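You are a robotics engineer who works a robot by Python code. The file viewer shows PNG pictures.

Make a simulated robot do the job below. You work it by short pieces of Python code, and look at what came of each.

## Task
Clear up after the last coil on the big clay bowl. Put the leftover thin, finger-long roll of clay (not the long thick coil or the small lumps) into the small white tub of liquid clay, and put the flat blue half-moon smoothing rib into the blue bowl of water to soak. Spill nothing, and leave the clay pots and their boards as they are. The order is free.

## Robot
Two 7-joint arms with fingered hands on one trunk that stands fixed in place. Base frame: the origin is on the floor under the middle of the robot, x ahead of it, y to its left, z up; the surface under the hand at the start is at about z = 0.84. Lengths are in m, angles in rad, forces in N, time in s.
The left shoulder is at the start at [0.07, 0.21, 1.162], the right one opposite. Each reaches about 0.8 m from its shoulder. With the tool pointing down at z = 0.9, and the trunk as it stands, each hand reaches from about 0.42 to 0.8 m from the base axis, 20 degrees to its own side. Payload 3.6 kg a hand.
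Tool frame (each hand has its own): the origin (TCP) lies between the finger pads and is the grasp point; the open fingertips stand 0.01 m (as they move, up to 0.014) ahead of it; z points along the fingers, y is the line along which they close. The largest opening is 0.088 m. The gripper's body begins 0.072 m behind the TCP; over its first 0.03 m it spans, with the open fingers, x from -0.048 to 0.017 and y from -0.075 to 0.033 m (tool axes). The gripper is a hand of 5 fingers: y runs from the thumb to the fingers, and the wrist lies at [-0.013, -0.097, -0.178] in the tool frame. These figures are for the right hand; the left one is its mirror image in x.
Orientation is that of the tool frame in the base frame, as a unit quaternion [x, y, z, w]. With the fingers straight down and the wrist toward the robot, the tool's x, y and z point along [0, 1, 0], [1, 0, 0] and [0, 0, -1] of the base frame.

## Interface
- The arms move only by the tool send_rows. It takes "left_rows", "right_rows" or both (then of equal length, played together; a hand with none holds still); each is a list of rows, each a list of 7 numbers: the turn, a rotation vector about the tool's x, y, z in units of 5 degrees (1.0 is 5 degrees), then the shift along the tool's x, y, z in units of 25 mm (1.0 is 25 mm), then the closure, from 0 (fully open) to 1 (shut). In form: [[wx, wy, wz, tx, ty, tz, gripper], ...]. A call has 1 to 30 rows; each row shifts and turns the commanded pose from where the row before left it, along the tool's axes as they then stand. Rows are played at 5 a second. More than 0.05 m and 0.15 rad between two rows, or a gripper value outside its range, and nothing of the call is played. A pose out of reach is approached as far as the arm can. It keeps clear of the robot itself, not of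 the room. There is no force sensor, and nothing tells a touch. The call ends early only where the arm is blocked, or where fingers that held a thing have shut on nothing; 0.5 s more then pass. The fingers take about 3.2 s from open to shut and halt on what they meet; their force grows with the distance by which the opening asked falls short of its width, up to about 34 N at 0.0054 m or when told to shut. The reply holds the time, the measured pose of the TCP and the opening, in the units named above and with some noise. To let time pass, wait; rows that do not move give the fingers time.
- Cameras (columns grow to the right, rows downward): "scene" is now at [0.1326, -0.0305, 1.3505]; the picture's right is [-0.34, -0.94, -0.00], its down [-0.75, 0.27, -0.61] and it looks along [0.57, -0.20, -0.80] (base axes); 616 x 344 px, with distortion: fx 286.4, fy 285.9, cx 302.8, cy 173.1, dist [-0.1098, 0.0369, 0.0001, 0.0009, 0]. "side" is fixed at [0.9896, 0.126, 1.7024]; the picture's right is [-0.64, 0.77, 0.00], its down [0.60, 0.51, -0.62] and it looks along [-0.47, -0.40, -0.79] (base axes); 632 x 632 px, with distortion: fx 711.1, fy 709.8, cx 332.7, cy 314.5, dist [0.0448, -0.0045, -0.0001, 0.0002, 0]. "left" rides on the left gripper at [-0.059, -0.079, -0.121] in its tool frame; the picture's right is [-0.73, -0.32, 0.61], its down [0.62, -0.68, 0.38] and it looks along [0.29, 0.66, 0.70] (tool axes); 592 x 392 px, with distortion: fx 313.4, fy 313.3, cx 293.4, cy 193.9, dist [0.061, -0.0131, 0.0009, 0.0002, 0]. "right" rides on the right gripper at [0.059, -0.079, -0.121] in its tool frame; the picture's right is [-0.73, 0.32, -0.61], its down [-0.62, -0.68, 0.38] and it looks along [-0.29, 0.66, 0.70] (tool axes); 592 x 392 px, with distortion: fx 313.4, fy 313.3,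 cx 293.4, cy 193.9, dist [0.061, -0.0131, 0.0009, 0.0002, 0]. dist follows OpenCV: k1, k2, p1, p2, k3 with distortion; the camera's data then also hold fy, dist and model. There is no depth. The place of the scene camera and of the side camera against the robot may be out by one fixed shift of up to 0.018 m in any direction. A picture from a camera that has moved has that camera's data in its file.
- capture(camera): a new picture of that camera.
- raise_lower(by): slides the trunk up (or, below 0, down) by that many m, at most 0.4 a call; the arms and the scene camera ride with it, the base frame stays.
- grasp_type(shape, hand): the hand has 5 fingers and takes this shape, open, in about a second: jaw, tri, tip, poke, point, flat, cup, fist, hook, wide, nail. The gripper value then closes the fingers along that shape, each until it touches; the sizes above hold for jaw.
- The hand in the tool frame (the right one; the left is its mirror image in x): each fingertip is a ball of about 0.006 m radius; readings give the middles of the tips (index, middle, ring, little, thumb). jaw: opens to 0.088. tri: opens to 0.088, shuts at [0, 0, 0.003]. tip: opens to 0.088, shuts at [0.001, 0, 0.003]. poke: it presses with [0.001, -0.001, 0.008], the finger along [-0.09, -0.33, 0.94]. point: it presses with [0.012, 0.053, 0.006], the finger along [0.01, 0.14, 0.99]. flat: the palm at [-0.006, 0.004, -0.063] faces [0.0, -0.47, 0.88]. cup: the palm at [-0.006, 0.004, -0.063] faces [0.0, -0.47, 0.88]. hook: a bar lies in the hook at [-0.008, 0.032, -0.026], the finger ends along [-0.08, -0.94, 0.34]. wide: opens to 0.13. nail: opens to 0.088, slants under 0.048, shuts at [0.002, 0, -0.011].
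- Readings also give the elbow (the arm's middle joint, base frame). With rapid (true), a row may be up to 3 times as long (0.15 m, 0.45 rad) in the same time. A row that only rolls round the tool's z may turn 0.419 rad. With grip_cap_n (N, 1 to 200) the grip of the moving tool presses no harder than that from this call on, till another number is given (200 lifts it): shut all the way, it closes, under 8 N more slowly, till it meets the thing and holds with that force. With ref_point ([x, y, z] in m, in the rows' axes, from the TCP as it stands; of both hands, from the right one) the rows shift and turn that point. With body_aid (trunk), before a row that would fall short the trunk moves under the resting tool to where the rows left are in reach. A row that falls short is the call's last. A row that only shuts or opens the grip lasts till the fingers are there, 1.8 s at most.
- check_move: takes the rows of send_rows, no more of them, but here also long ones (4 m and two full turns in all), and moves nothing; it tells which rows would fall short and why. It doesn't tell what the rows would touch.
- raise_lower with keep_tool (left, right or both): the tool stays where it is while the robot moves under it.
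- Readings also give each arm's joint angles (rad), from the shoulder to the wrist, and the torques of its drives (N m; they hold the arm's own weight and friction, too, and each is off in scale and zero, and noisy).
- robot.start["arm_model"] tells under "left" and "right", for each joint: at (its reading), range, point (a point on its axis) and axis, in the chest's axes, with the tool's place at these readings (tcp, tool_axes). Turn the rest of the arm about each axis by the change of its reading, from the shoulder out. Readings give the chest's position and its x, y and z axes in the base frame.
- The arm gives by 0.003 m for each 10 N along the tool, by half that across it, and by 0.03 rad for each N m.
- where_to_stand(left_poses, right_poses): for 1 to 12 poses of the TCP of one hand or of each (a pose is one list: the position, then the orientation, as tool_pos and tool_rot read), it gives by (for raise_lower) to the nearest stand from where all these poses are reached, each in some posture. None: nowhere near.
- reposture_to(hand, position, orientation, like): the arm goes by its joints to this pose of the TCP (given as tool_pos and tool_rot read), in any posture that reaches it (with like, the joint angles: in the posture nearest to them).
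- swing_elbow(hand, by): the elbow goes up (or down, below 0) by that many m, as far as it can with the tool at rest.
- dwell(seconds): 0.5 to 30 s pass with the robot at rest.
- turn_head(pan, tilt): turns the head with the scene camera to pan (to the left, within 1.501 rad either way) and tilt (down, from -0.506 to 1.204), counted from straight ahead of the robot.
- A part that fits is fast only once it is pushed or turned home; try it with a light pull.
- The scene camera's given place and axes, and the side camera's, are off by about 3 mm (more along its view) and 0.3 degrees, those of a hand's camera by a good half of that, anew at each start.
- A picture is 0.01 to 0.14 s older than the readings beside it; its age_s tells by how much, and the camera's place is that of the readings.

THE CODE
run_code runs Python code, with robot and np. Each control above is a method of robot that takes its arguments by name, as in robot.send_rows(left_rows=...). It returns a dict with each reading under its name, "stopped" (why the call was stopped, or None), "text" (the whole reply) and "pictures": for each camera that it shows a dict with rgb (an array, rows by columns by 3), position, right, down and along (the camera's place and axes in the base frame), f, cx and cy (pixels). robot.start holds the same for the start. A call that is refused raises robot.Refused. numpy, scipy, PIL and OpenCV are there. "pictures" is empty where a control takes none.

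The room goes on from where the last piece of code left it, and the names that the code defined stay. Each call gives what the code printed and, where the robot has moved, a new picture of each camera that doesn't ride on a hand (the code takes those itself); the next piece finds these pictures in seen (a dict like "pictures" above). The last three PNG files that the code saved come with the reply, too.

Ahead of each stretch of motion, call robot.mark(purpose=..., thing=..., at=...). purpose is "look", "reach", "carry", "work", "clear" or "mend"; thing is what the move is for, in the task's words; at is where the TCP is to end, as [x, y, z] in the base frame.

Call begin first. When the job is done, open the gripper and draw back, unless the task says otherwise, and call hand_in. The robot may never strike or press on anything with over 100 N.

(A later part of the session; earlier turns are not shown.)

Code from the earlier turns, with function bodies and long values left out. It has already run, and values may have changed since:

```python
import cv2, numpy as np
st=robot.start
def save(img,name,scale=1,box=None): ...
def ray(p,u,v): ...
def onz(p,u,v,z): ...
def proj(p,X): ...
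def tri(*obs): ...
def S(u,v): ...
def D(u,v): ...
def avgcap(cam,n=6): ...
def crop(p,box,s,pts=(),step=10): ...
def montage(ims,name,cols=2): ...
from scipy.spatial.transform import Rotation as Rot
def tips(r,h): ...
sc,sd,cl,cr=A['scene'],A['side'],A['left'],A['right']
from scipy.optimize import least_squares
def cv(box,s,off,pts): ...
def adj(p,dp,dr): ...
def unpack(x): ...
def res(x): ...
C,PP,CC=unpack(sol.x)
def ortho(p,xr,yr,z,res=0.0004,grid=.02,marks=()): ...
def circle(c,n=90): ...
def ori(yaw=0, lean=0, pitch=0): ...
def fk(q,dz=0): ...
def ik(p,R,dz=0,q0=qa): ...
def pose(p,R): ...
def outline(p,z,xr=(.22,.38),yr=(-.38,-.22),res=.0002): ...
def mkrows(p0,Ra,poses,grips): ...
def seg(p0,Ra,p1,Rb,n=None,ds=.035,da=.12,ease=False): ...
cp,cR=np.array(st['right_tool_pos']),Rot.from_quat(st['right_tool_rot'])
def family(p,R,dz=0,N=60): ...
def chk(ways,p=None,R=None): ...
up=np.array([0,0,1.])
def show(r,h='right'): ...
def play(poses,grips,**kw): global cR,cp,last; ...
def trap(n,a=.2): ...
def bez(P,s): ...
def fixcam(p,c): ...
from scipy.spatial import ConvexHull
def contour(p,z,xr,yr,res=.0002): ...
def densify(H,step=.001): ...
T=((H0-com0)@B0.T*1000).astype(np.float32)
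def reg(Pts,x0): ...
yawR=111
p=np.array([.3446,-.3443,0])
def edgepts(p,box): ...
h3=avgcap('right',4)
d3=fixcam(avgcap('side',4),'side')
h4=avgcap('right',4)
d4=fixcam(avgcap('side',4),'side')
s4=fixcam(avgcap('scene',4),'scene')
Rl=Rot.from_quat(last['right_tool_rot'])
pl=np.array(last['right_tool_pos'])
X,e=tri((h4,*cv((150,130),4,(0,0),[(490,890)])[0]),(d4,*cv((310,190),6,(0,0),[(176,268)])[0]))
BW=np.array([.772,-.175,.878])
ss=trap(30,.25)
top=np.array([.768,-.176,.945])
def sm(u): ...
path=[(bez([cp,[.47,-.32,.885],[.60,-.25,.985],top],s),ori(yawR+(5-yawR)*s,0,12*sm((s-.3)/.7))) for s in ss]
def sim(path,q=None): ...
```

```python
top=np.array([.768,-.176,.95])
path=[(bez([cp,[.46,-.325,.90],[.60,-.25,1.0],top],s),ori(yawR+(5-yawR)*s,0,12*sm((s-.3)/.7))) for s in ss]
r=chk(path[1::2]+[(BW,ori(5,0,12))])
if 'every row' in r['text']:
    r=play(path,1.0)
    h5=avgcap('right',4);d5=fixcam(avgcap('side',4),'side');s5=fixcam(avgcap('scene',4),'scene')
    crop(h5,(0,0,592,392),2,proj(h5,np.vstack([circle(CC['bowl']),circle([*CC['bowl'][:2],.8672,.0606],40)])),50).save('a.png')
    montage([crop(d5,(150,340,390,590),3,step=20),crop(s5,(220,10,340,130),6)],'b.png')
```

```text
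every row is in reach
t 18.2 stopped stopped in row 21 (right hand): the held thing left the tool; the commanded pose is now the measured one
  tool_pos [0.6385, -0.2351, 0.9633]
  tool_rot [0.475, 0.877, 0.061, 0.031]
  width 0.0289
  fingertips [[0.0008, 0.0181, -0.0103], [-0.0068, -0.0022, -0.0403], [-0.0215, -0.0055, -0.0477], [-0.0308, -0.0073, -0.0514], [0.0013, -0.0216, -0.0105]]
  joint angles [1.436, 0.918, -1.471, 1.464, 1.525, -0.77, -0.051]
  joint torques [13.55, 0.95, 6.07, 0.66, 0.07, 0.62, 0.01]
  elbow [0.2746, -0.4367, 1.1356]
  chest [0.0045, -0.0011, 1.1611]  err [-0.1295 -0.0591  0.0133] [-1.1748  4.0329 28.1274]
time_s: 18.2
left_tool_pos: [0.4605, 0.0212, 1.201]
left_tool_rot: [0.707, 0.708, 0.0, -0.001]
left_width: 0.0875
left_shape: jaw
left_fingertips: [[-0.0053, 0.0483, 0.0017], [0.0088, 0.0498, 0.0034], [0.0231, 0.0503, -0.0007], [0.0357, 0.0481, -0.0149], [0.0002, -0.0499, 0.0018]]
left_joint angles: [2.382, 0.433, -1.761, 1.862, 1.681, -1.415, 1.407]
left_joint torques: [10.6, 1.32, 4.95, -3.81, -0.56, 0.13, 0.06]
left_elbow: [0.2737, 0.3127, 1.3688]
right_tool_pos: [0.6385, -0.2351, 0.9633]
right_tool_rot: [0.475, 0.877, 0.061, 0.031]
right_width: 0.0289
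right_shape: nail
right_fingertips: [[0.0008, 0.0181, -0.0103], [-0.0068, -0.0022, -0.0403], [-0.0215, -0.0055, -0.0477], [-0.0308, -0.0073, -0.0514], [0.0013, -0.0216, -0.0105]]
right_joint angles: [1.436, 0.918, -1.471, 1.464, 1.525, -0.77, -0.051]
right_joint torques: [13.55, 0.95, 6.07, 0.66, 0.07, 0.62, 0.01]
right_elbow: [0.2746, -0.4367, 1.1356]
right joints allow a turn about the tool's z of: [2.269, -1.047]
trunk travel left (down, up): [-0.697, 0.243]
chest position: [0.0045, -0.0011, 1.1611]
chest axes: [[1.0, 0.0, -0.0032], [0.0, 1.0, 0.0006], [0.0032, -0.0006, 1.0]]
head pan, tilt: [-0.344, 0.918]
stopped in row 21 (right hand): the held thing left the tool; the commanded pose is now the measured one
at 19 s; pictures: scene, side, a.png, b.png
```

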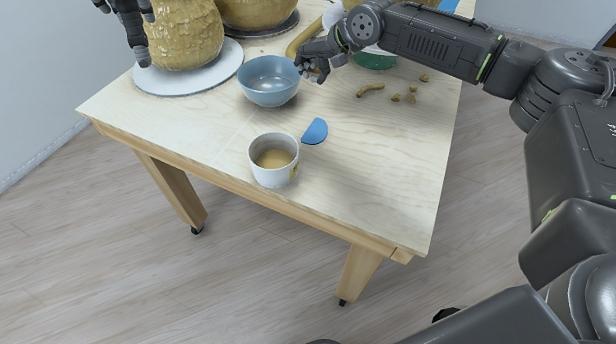

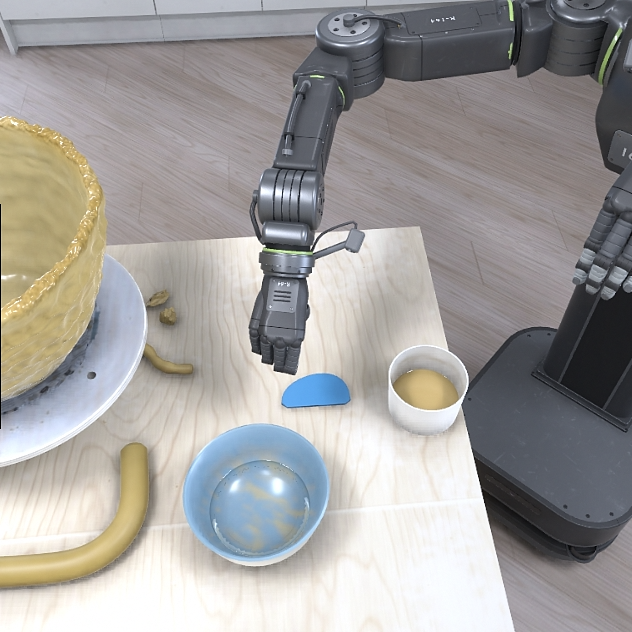

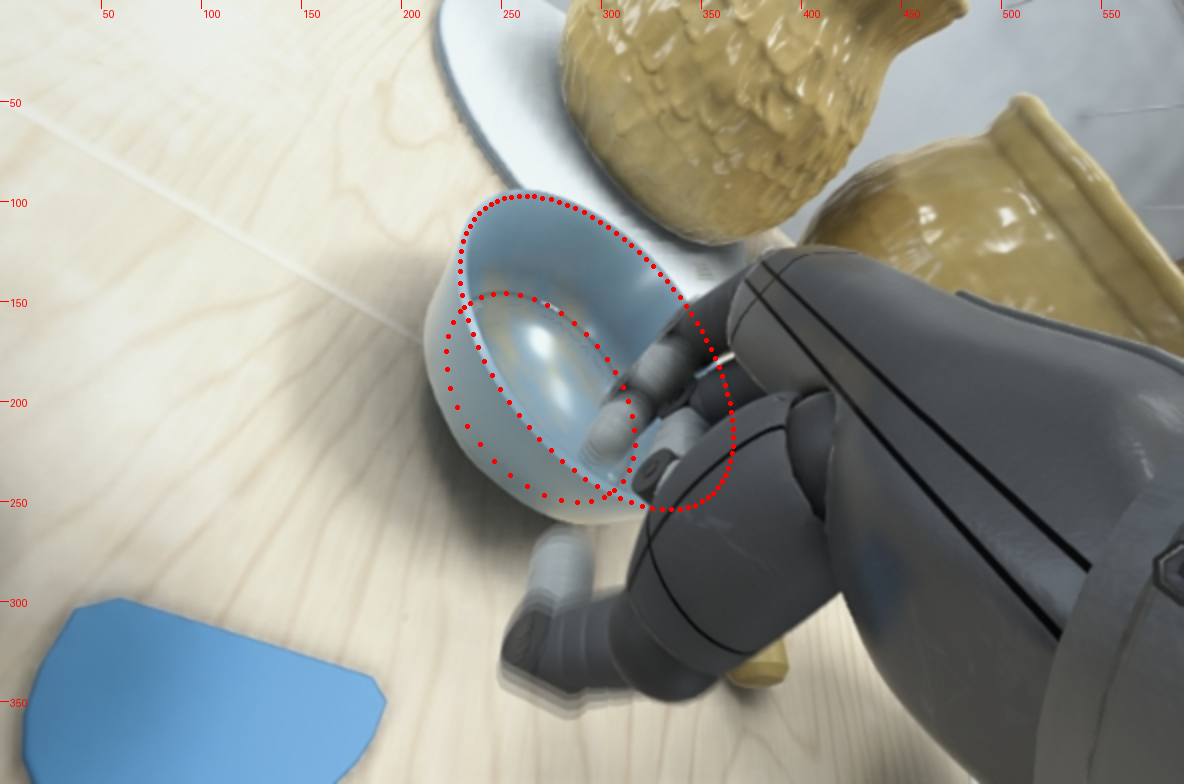

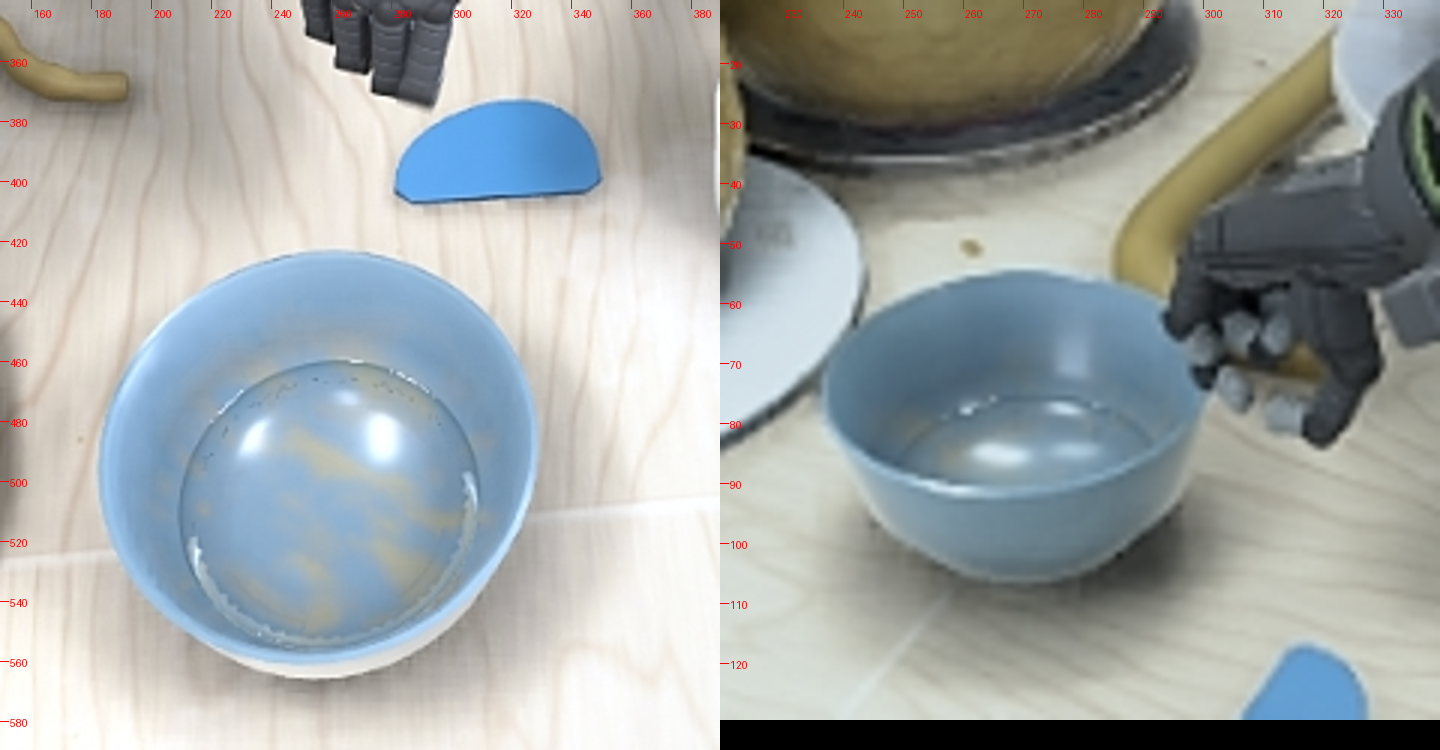

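```python
r=robot.capture(camera='right');print({k:v for k,v in r.items() if k.startswith('right') or k=='time_s'})
h5=avgcap('right',6);d5=fixcam(avgcap('side',6),'side');s5=fixcam(avgcap('scene',6),'scene')
def gam(p,g=.6): q=dict(p);q['rgb']=(255*(p['rgb']/255.)**g).astype(np.uint8);return q
montage([crop(gam(h),(285,170,345,230),8) for h in(h3,h4)]+[crop(gam(h5),(265,205,325,265),8)]+[crop(gam(h),(240,270,300,330),8) for h in(h3,h4)]+[crop(gam(h5),(255,225,315,285),8)],'a.png',3)
montage([crop(gam(s5),(285,45,335,95),14),crop(gam(h5),(230,170,370,340),4)],'b.png')
montage([ortho(p_,(.52,.68),(-.31,-.15),.845,.0003) for p_ in(d5,h5,s5)],'c.png',3)
```

```text
{}
at 19 s; pictures: a.png, b.png, c.png
```

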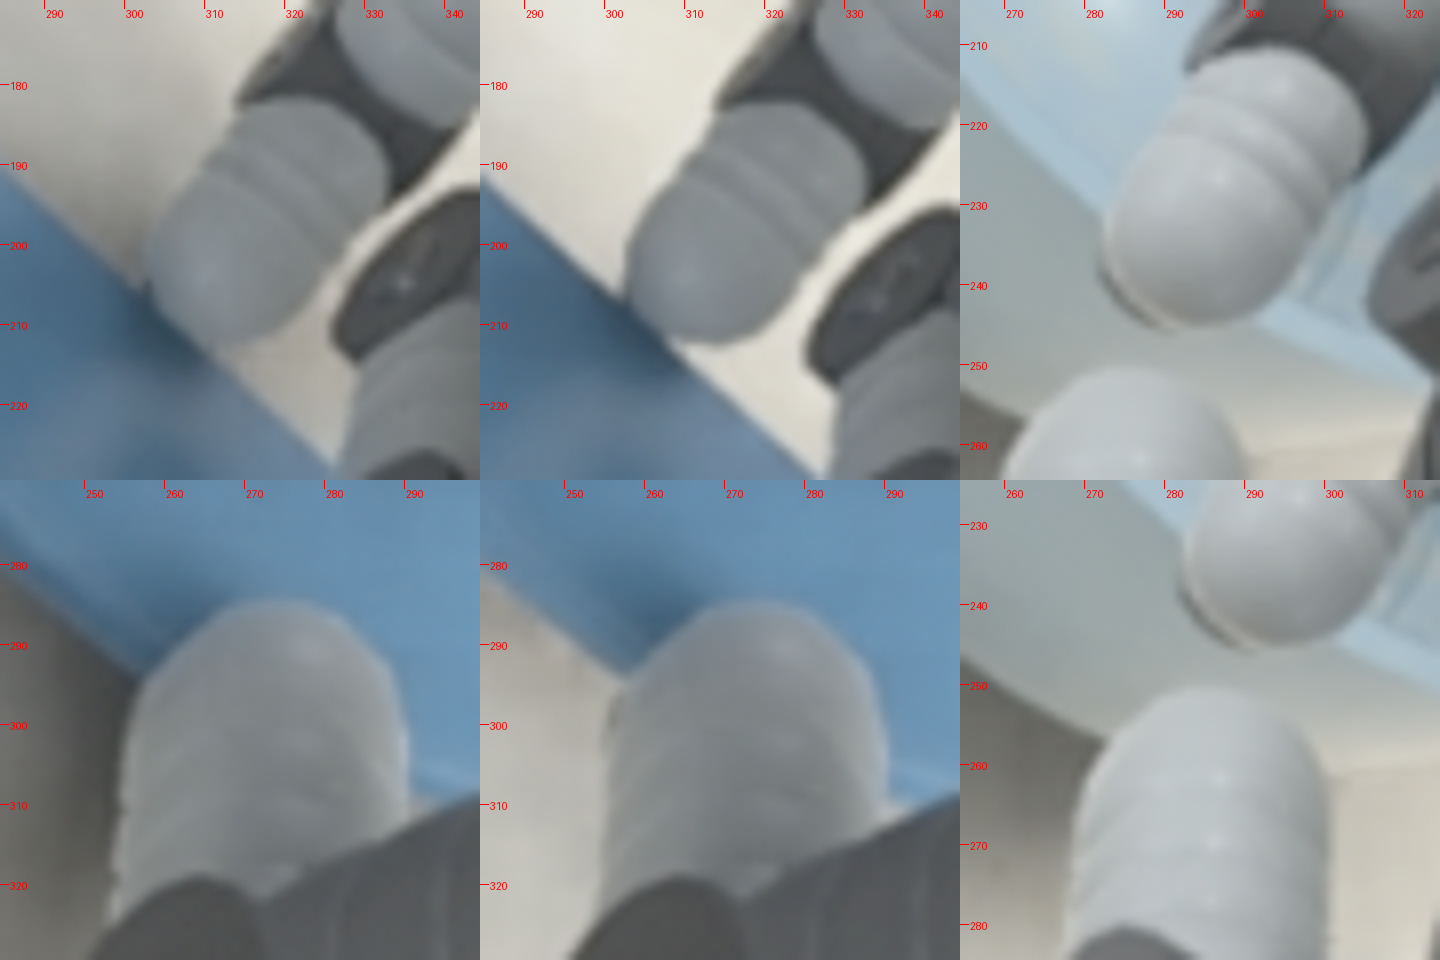

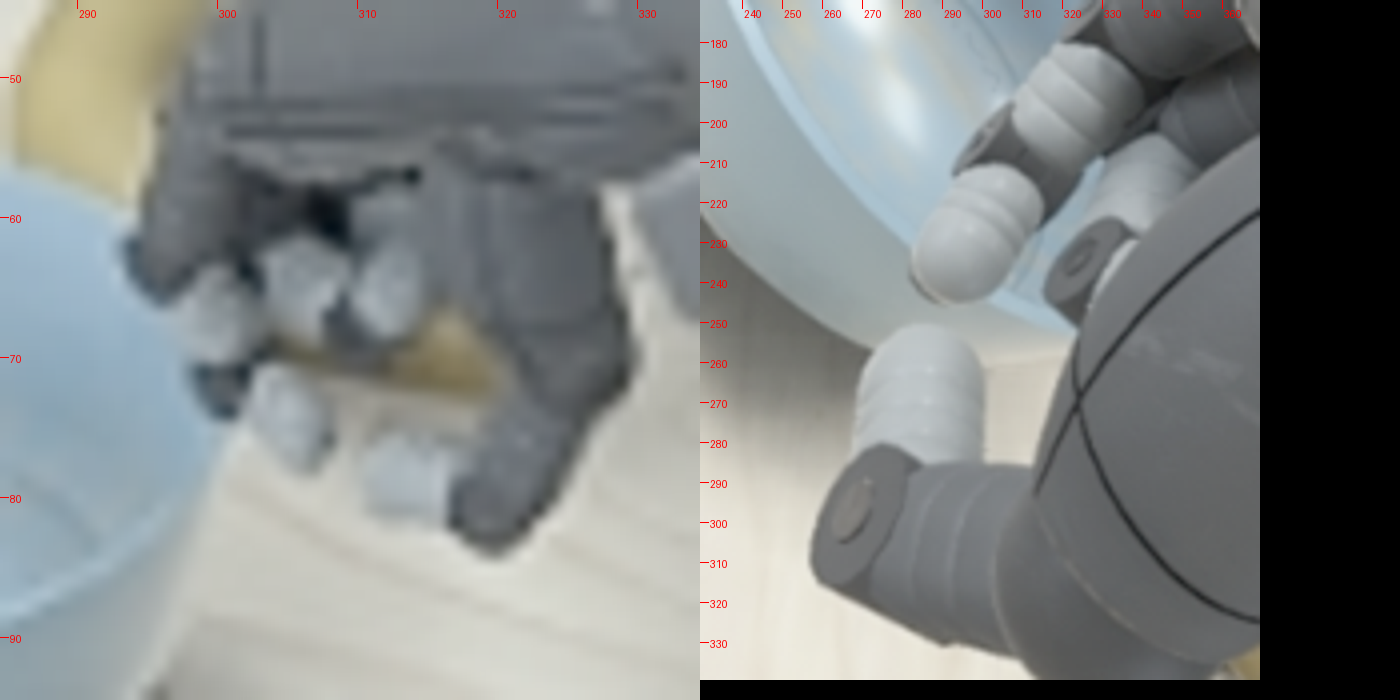

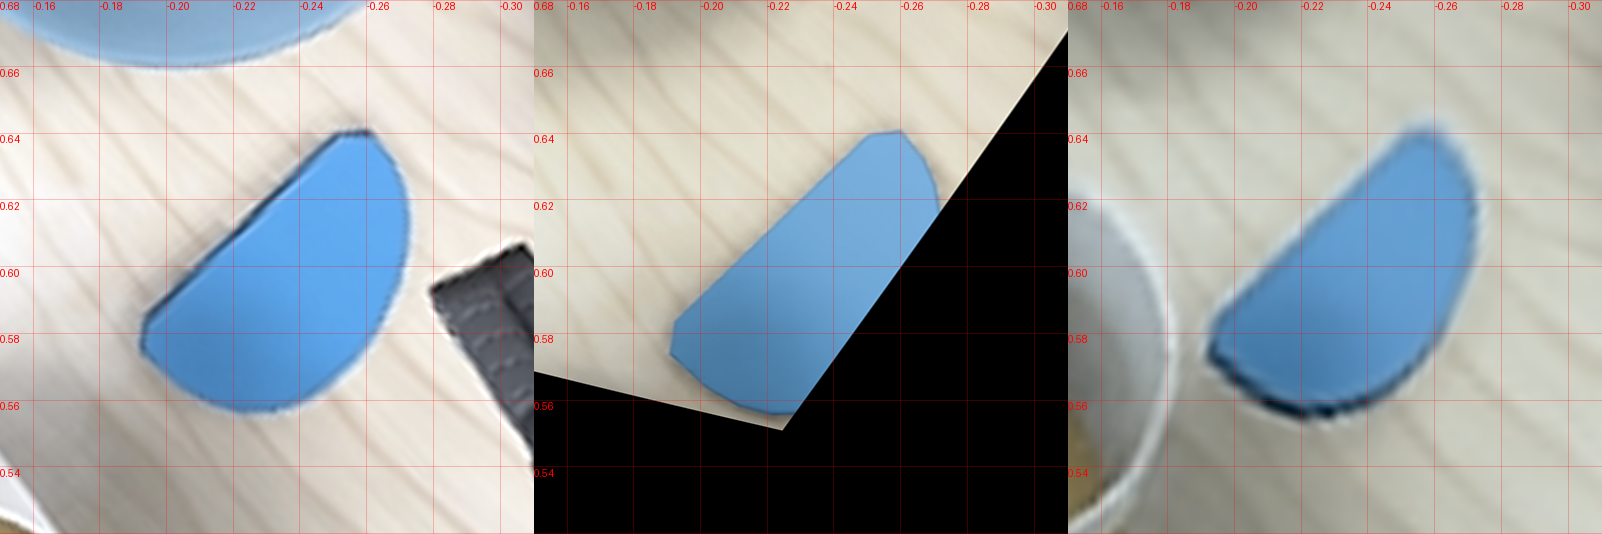

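```python
Q2=outline(d5,.845,(.54,.652),(-.28,-.18))
x,e=reg(densify(Q2[ConvexHull(Q2).vertices]),[593,-237,45]);print(x,e)
T_=T.copy();T=T_*np.array([-1,1],np.float32);x2,e2=reg(densify(Q2[ConvexHull(Q2).vertices]),[593,-237,45]);print('flipped',x2,e2);T=T_
com2=Q2.mean(0);a=np.radians(x[2] if e<e2 else x2[2]);n=np.array([np.cos(a),np.sin(a)]);t=np.array([n[1],-n[0]])
d=(Q2-com2)@n;ee=(Q2-com2)@t;print(com2,d.min(),d.max(),'apex t',ee[d<d.min()+.001].mean())
mid2=com2+n*(d.min()+d.max())/2+t*.5*ee[d<d.min()+.001].mean();yawR=np.degrees(a);print(mid2,yawR)
cp,cR=np.array(last['right_tool_pos']),Rot.from_quat(last['right_tool_rot'])
RG=ori(yawR,0,1);p=np.r_[mid2,0]
ss=trap(11,.35);w=(cR.inv()*RG).as_rotvec()
path=[(bez([cp,p+.92*up,p+.852*up],s),cR*Rot.from_rotvec(w*min(1,s*1.2))) for s in ss]
r=chk(path)
if 'every row' in r['text']:
    robot.mark(purpose='mend',thing='blue smoothing rib',at=[float(v) for v in p+.836*up])
    r=play(path,.335,grip_cap_n=200)
    h6=avgcap('right',4);d6=fixcam(avgcap('side',4),'side');s6=fixcam(avgcap('scene',4),'scene')
    H2=densify(Q2[ConvexHull(Q2).vertices],.003)[::2];Hw=np.c_[H2,np.full(len(H2),.845)]
    tp=tips(r,'right');low=tp[[0,4]].copy();low[:,2]=.845
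    crop(h6,(150,130,450,392),4,proj(h6,np.vstack([Hw,low])),20).save('a.png')
    montage([crop(d6,(260,330,370,440),6,proj(d6,tp[[0,4]])),crop(s6,(280,90,350,160),9,proj(s6,tp[[0,4]]))],'b.png')
```

```text
[ 594.4873 -237.3631   44.6454] 0.3329055240561335
flipped [ 595.3487 -237.9503   44.9516] 1.5595442188882154
[ 0.5943 -0.2374] -0.029673986622045283 0.023768257477461183 apex t -0.00502943678062058
[ 0.5905 -0.2377] 44.64538015559824
every row is in reach
t 21.7 stopped None
  tool_pos [0.5915, -0.2376, 0.8526]
  tool_rot [0.385, 0.923, 0.009, 0.006]
  width 0.0584
  fingertips [[0.0001, 0.0344, -0.0037], [-0.0076, -0.0028, -0.0393], [-0.0215, -0.0055, -0.0477], [-0.0308, -0.0073, -0.0514], [0.0003, -0.0366, -0.0057]]
  joint angles [1.262, 0.923, -1.525, 1.452, 1.627, -0.705, -0.36]
  joint torques [13.01, 2.09, 5.83, 0.47, 0.13, 0.55, 0.06]
  elbow [0.2718, -0.4373, 1.1015]
  chest [0.0042, -0.0014, 1.1609]  err [0.001  0.0001 0.0006] [-0.0167 -0.3208  0.0687]
at 22 s; pictures: scene, side, a.png, b.png
```

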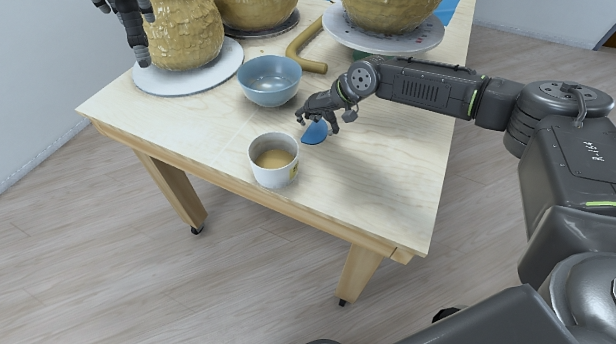

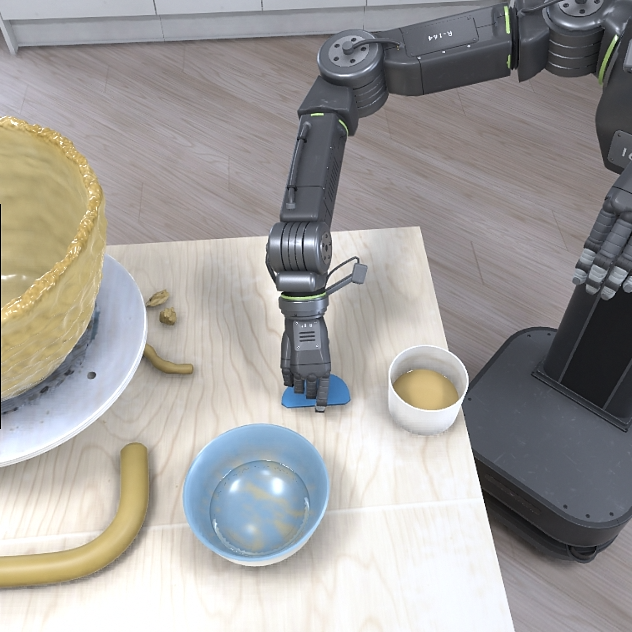

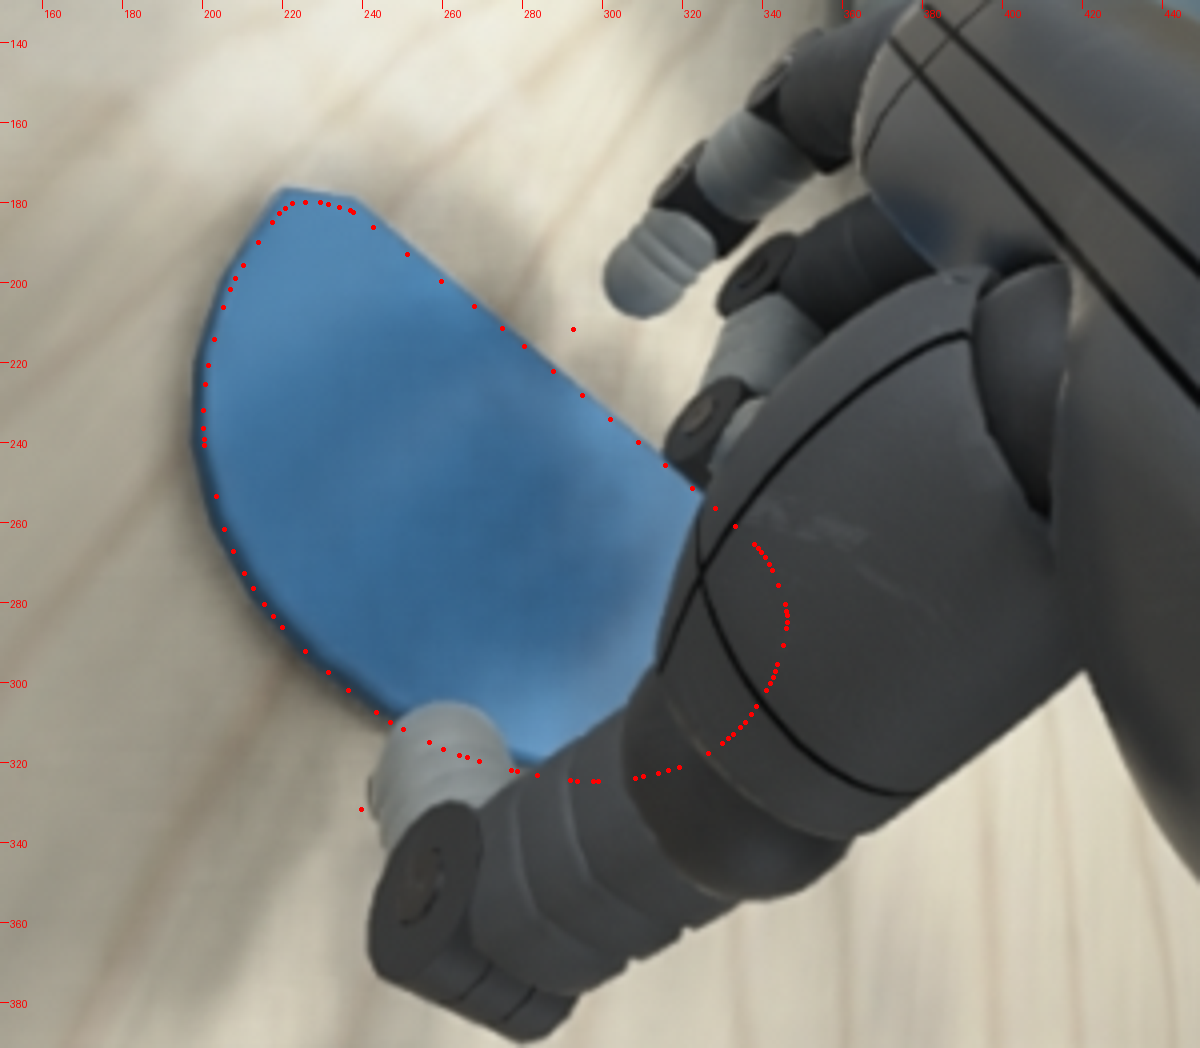

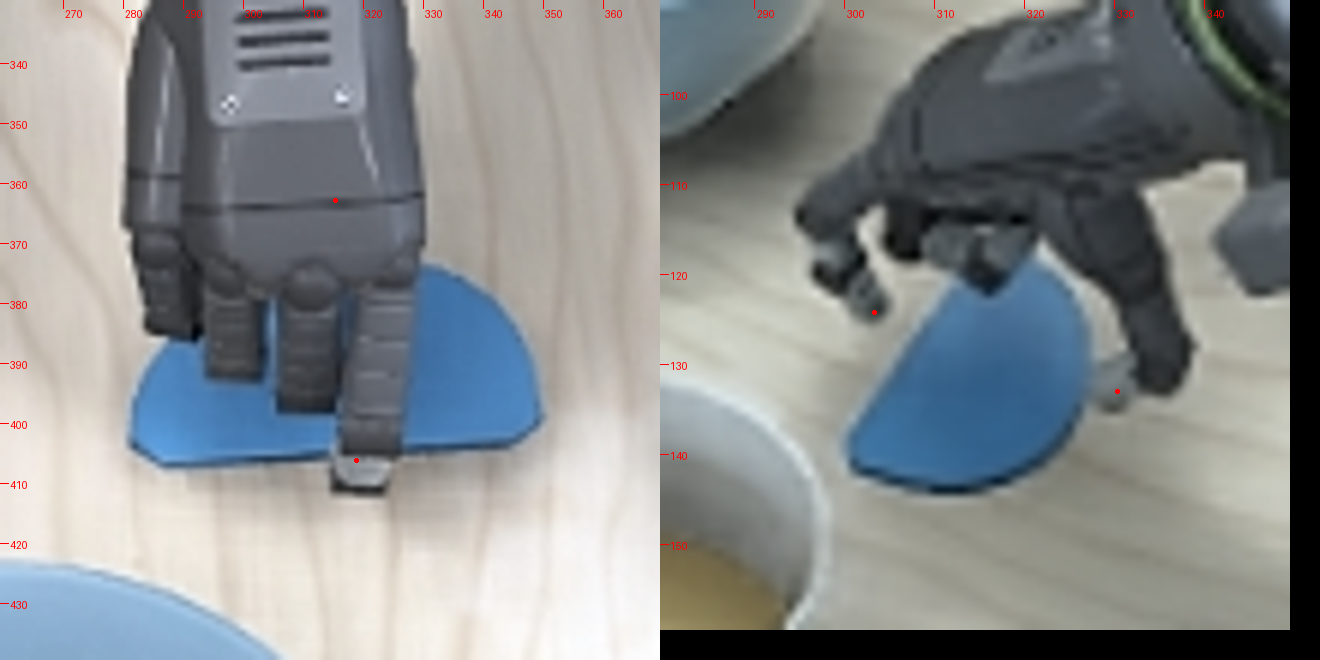

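```python
p=np.r_[mid2+.0005*n,0]
r=play([(p+up*z,RG) for z in(.847,.843,.841,.8398)],.335)
h7=avgcap('right',4);s7=fixcam(avgcap('scene',4),'scene')
montage([crop(gam(h7,.8),(190,140,370,392),4,(),20),crop(s7,(280,90,350,160),9)],'a.png')
```

```text
t 22.8 stopped None
  tool_pos [0.591, -0.2373, 0.8446]
  tool_rot [0.386, 0.922, 0.009, 0.006]
  width 0.0584
  fingertips [[0.0001, 0.0344, -0.0037], [-0.0076, -0.0028, -0.0393], [-0.0215, -0.0055, -0.0477], [-0.0308, -0.0073, -0.0514], [0.0003, -0.0366, -0.0057]]
  joint angles [1.241, 0.915, -1.527, 1.436, 1.623, -0.688, -0.37]
  joint torques [11.27, 1.95, 5.44, 0.54, 0.02, 0.29, -0.01]
  elbow [0.2666, -0.4375, 1.0913]
  chest [0.0032, -0.0011, 1.1617]  err [0.0002 0.     0.0048] [-0.0154 -0.3205 -0.0812]
at 23 s; pictures: scene, side, a.png
```

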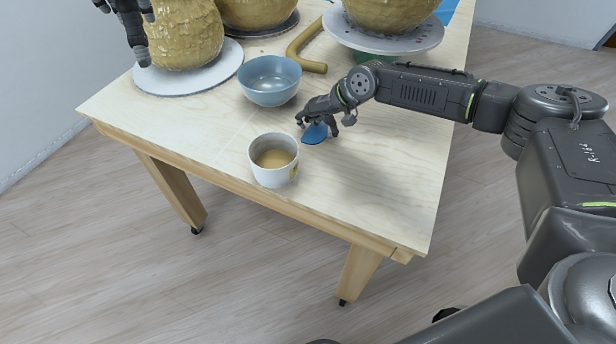

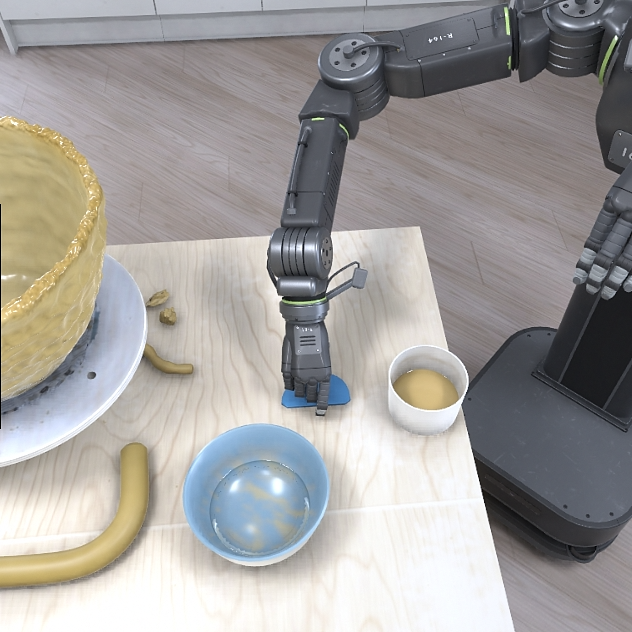

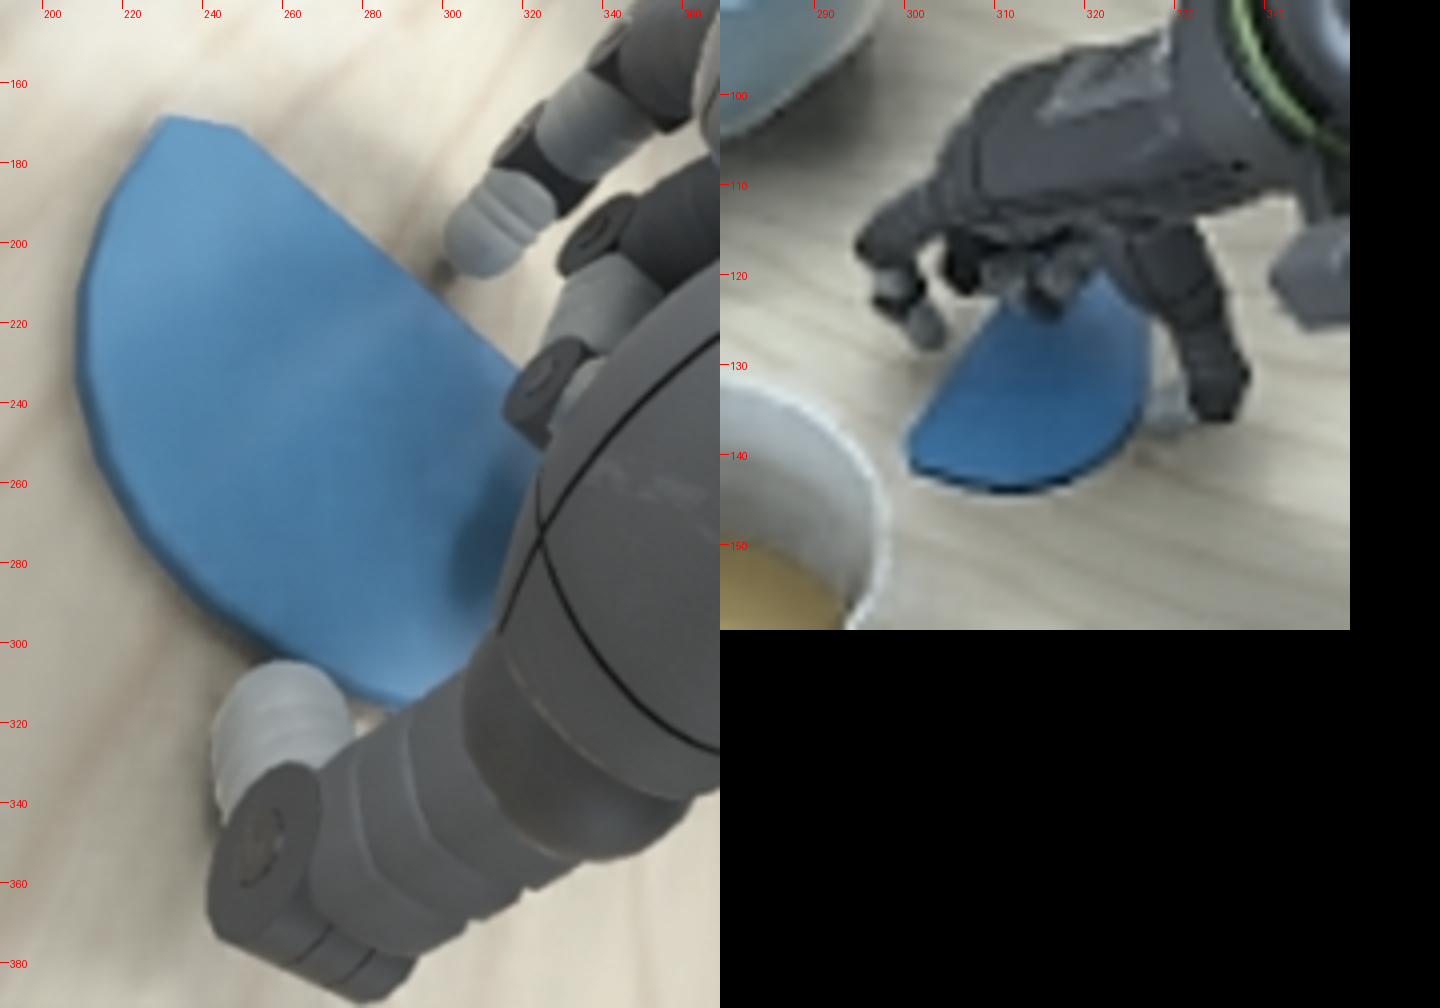

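```python
from scipy.ndimage import map_coordinates, gaussian_filter
Rl=Rot.from_quat(st['right_tool_rot']);pl=np.array(st['right_tool_pos'])
HC=dict(cr);HC['position']=np.array([.059,-.079,-.121])
for k in('right','down','along'): HC[k]=Rl.inv().apply(cr[k])
def blue(p):
    im=p['rgb'].astype(float)+5;return gaussian_filter((im[...,2]-im[...,0])/im.mean(2),.6)
def snap(B,uv,nrm,R=5):
    s=np.arange(-R,R,.05);v=map_coordinates(B,[uv[1]+s*nrm[1],uv[0]+s*nrm[0]],order=1)
    g=-np.gradient(gaussian_filter(v,10));i=np.argmax(g);return uv+s[i]*nrm
def trace(p,poly,R=4):
    B=blue(p);out=[];poly=np.array(poly);c=np.array([265,240])
    for a_,b_ in zip(poly,poly[1:]):
        dd=(b_-a_)/np.linalg.norm(b_-a_);nn=np.array([dd[1],-dd[0]]);nn*=np.sign(nn@(a_-c))
        for u in np.linspace(.2,.8,max(2,int(np.linalg.norm(b_-a_)/5))): out.append(snap(B,a_+(b_-a_)*u,nn,R))
    return np.array(out)
E7=(trace(h7,cv((190,140),4,(0,0),[(166,115),(240,128),(515,372)])),trace(h7,cv((190,140),4,(0,0),[(164,116),(100,215),(78,295),(76,375),(95,460),(140,540),(200,610),(250,652)])))
E3=(trace(h3,cv((150,150),4,(0,0),[(342,33),(413,47),(700,308)])),trace(h3,cv((150,150),4,(0,0),[(340,35),(275,135),(248,210),(244,295),(265,385),(305,465),(365,535),(420,575)])))
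E4=(trace(h4,cv((150,130),4,(0,0),[(338,116),(412,131),(705,395)])),trace(h4,cv((150,130),4,(0,0),[(336,118),(270,215),(244,295),(240,375),(260,465),(300,545),(360,615),(420,655)])))
# rib in tool frame for h7: top z, bottom z (tool z points down)
zt,zb=-.0004,.0036
top3=np.array([onz(HC,*u,zt) for u in E7[0]]);bot3=np.array([onz(HC,*u,zb) for u in E7[1]])
print('straight edge y',top3[4:,1].mean(),'curve min y',bot3[:,1].min())
def pdist(P,poly):
    out=[]
    for u in P:
        a_,b_=poly[:-1],poly[1:];dd=b_-a_;tt=((u-a_)*dd).sum(1)/(dd*dd).sum(1);tc=np.clip(tt,0,1)
        i=np.argmin(np.linalg.norm(a_+dd*tc[:,None]-u,axis=1));v=u-a_[i];out.append((dd[i,0]*v[1]-dd[i,1]*v[0])/np.linalg.norm(dd[i]))
    return out
def ribfit(E):
    def f(x):
        Rr=Rot.from_rotvec(x[3:]/100);return np.r_[pdist(E[0],proj(HC,Rr.apply(top3)+x[:3]/1000)),pdist(E[1],proj(HC,Rr.apply(bot3)+x[:3]/1000)),x[3:5]*.05]
    s=least_squares(f,[0,0,-4,0,0,0],loss='soft_l1',f_scale=.3);cov=np.linalg.inv(s.jac.T@s.jac)*.25**2
    print('shift mm',s.x[:3].round(2),'rot deg',np.degrees(s.x[3:]/100).round(2),'sd',np.sqrt(np.diag(cov)).round(2),'rms',s.fun.std().round(2))
ribfit(E3);ribfit(E4)
print(proj(HC,np.array(last['right_fingertips'])[[0,4]]),proj(HC,np.array([[0.0007, 0.0285, -0.0096],[0.0005, -0.0292, -0.0114]])))
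ov=np.dstack([h3['rgb'][...,0],h4['rgb'][...,0],h4['rgb'][...,0]]);q_=dict(h3);q_['rgb']=ov
crop(gam(q_),(190,140,370,392),4,(),20).save('a.png')
```

```text
straight edge y 0.026797277208486833 curve min y -0.02550303884158784
shift mm [ 2.74  1.34 -4.76] rot deg [-0.03 -0.35  2.2 ] sd [0.18 0.58 0.92 1.15 0.8  0.87] rms 0.3
shift mm [ 2.54  2.61 -2.15] rot deg [-1.11 -0.58  2.52] sd [0.18 0.59 0.94 1.21 0.88 0.92] rms 0.32
[[307.0337 202.0187]
 [257.4807 325.5889]] [[310.1209 205.0452]
 [272.1568 305.8216]]
at 23 s; pictures: a.png
```

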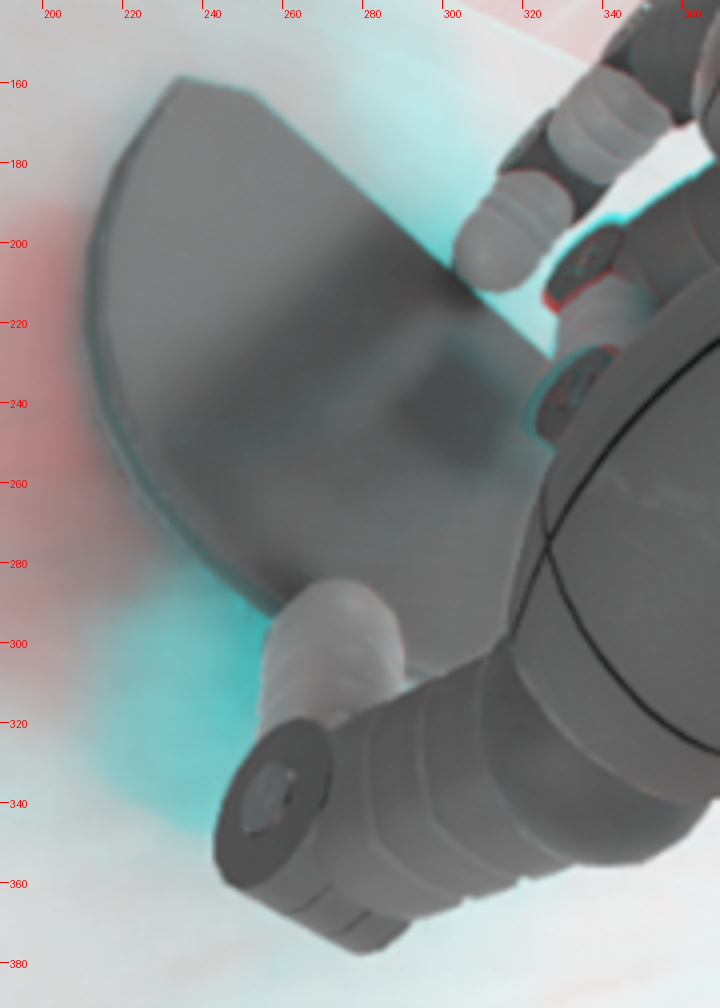

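```python
RG=ori(yawR,0,2.3)
p=np.r_[mid2+.0005*n+.0007*t,0]
r=play([(p+up*z,RG) for z in(.8380,.8360,.8345,.8335,.8335,.8335)],[.375,.415,1,1,1,1],grip_cap_n=5)
h8=avgcap('right',4);s8=fixcam(avgcap('scene',4),'scene');d8=fixcam(avgcap('side',2),'side')
montage([crop(gam(h8,.8),(190,140,370,392),4,(),20),crop(gam(h3,.8),(190,140,370,392),4,(),20)],'a.png')
montage([crop(d8,(260,330,370,440),6),crop(s8,(280,90,350,160),9)],'b.png')
```

```text
t 24.5 stopped None
  tool_pos [0.5937, -0.2397, 0.8386]
  tool_rot [0.387, 0.922, 0.015, 0.009]
  width 0.0508
  fingertips [[0.001, 0.0295, -0.0084], [-0.0073, -0.002, -0.0486], [-0.0208, -0.0046, -0.0537], [-0.0316, -0.0051, -0.0578], [-0.0001, -0.0314, -0.0102]]
  joint angles [1.223, 0.911, -1.517, 1.419, 1.637, -0.67, -0.396]
  joint torques [9.29, 1.9, 4.33, 1.11, 0.02, 0.5, -0.06]
  elbow [0.2695, -0.4348, 1.0902]
  chest [0.003, 0.0002, 1.1611]  err [ 0.0024 -0.0019  0.0051] [-0.4252  0.0248 -0.1906]
at 25 s; pictures: scene, side, a.png, b.png
```

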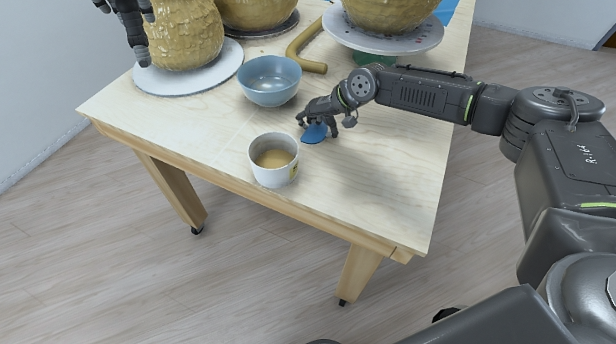

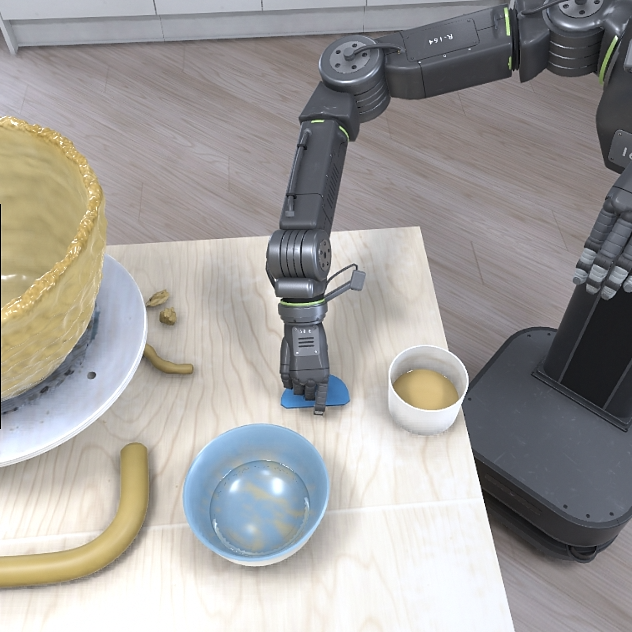

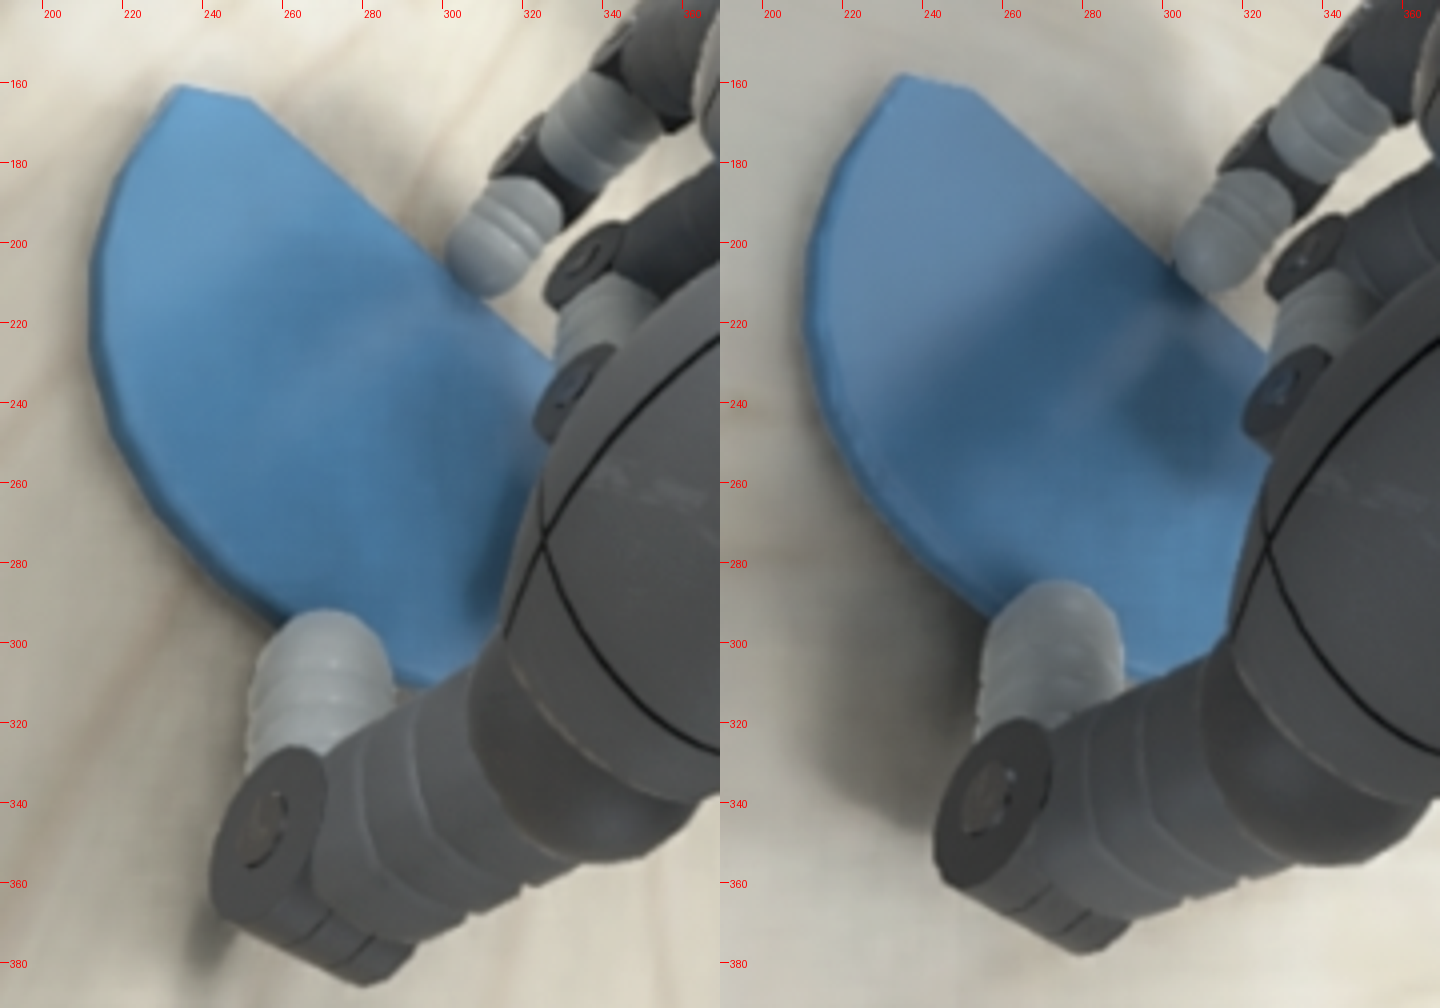

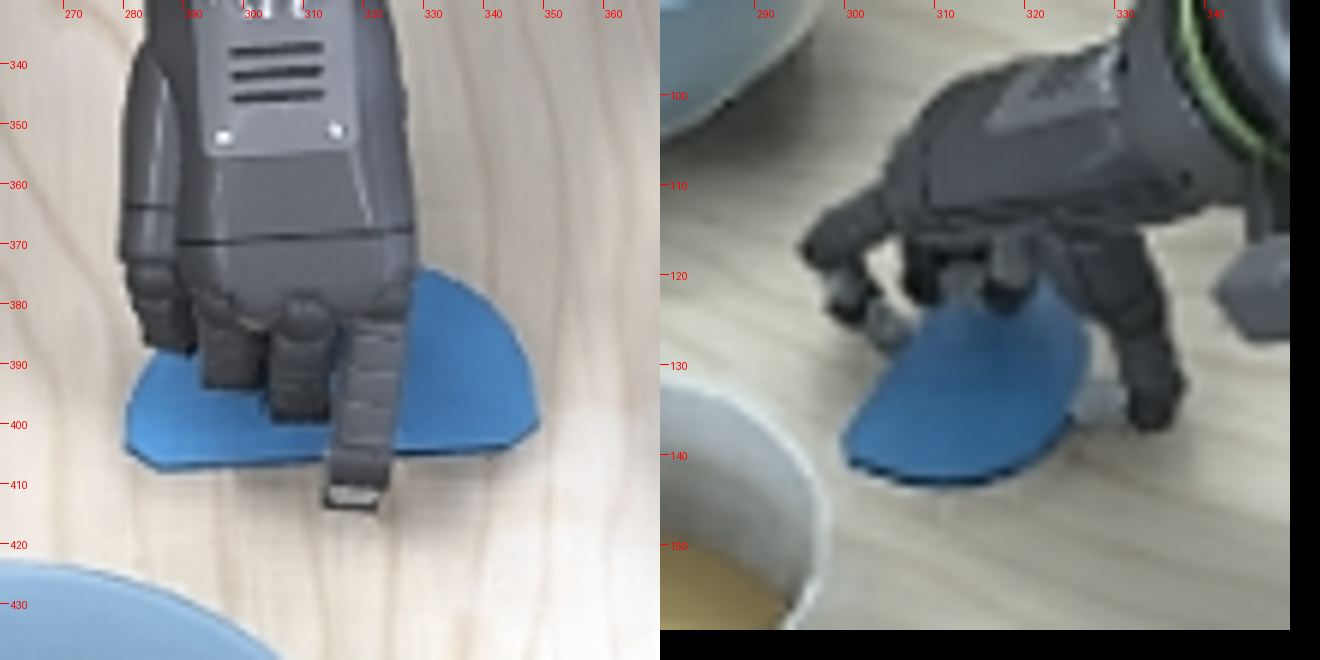

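```python
robot.mark(purpose='carry',thing='blue smoothing rib',at=[.772,-.175,.878])
r=play([(p+up*z,RG) for z in(.841,.849,.857)],1.0)
h9=robot.capture(camera='right')['pictures']['right']
ov=np.dstack([h8['rgb'][...,0],h9['rgb'][...,0],h9['rgb'][...,0]]);q_=dict(h8);q_['rgb']=ov
montage([crop(gam(h9,.8),(190,140,370,392),4,(),20),crop(gam(q_,.8),(190,140,370,392),4,(),20)],'a.png')
pa=cv((190,140),4,(0,0),[(181,84),(251,97),(548,355)]);pb=cv((190,140),4,(0,0),[(178,86),(115,180),(90,260),(87,345),(108,432),(150,512),(212,582),(265,625)])
E8=(trace(h8,pa),trace(h8,pb));E9=(trace(h9,pa),trace(h9,pb))
print((E9[0]-E8[0]).round(1).tolist(),(E9[1]-E8[1]).round(1).tolist())
```

```text
t 25.8 stopped None
  tool_pos [0.5928, -0.2397, 0.8565]
  tool_rot [0.385, 0.923, 0.016, 0.009]
  width 0.0499
  fingertips [[0.0003, 0.0278, -0.0082], [-0.0073, -0.002, -0.0486], [-0.0208, -0.0046, -0.0537], [-0.0316, -0.0051, -0.0578], [-0.0002, -0.0292, -0.0099]]
  joint angles [1.25, 0.935, -1.503, 1.459, 1.632, -0.702, -0.372]
  joint torques [13.15, 1.99, 6.28, 0.73, 0.16, 0.41, 0.0]
  elbow [0.2648, -0.4417, 1.0954]
  chest [0.0035, -0.0016, 1.161]  err [ 0.0015 -0.0019 -0.0005] [-0.3234 -0.0227  0.0659]
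[[0.1, -0.4], [0.1, -0.3], [0.0, -0.2], [-0.1, 0.1], [-0.1, 0.1], [-0.2, 0.2], [-0.2, 0.3], [-0.2, 0.2], [-0.3, 0.4], [-0.2, 0.2], [-0.3, 0.3], [-0.3, 0.4], [-0.6, 0.7], [-0.7, 0.8], [-0.8, 0.9], [-0.9, 1.0], [-1.0, 1.2], [-1.4, 1.6], [-1.2, 1.4], [-1.0, 1.2], [-1.0, 1.2], [-1.0, 1.2]] [[0.2, 0.2], [0.1, 0.1], [0.1, 0.1], [-0.1, -0.1], [-0.5, -0.3], [-0.7, -0.2], [-1.2, -0.4], [-1.3, -0.4], [-1.3, -0.4], [-1.4, -0.1], [-1.8, -0.1], [-2.0, -0.1], [-2.4, -0.1], [-1.4, 0.3], [-2.1, 0.5], [-2.2, 0.5], [-2.5, 0.6], [-1.0, 0.5], [-2.2, 1.1], [-1.2, 0.7], [-1.5, 0.8], [-1.8, 1.6], [-2.1, 1.8], [-2.0, 1.8], [-1.8, 1.6], [-1.6, 2.0], [-1.7, 2.1], [0.0, -0.0]]
at 26 s; pictures: scene, side, a.png
```

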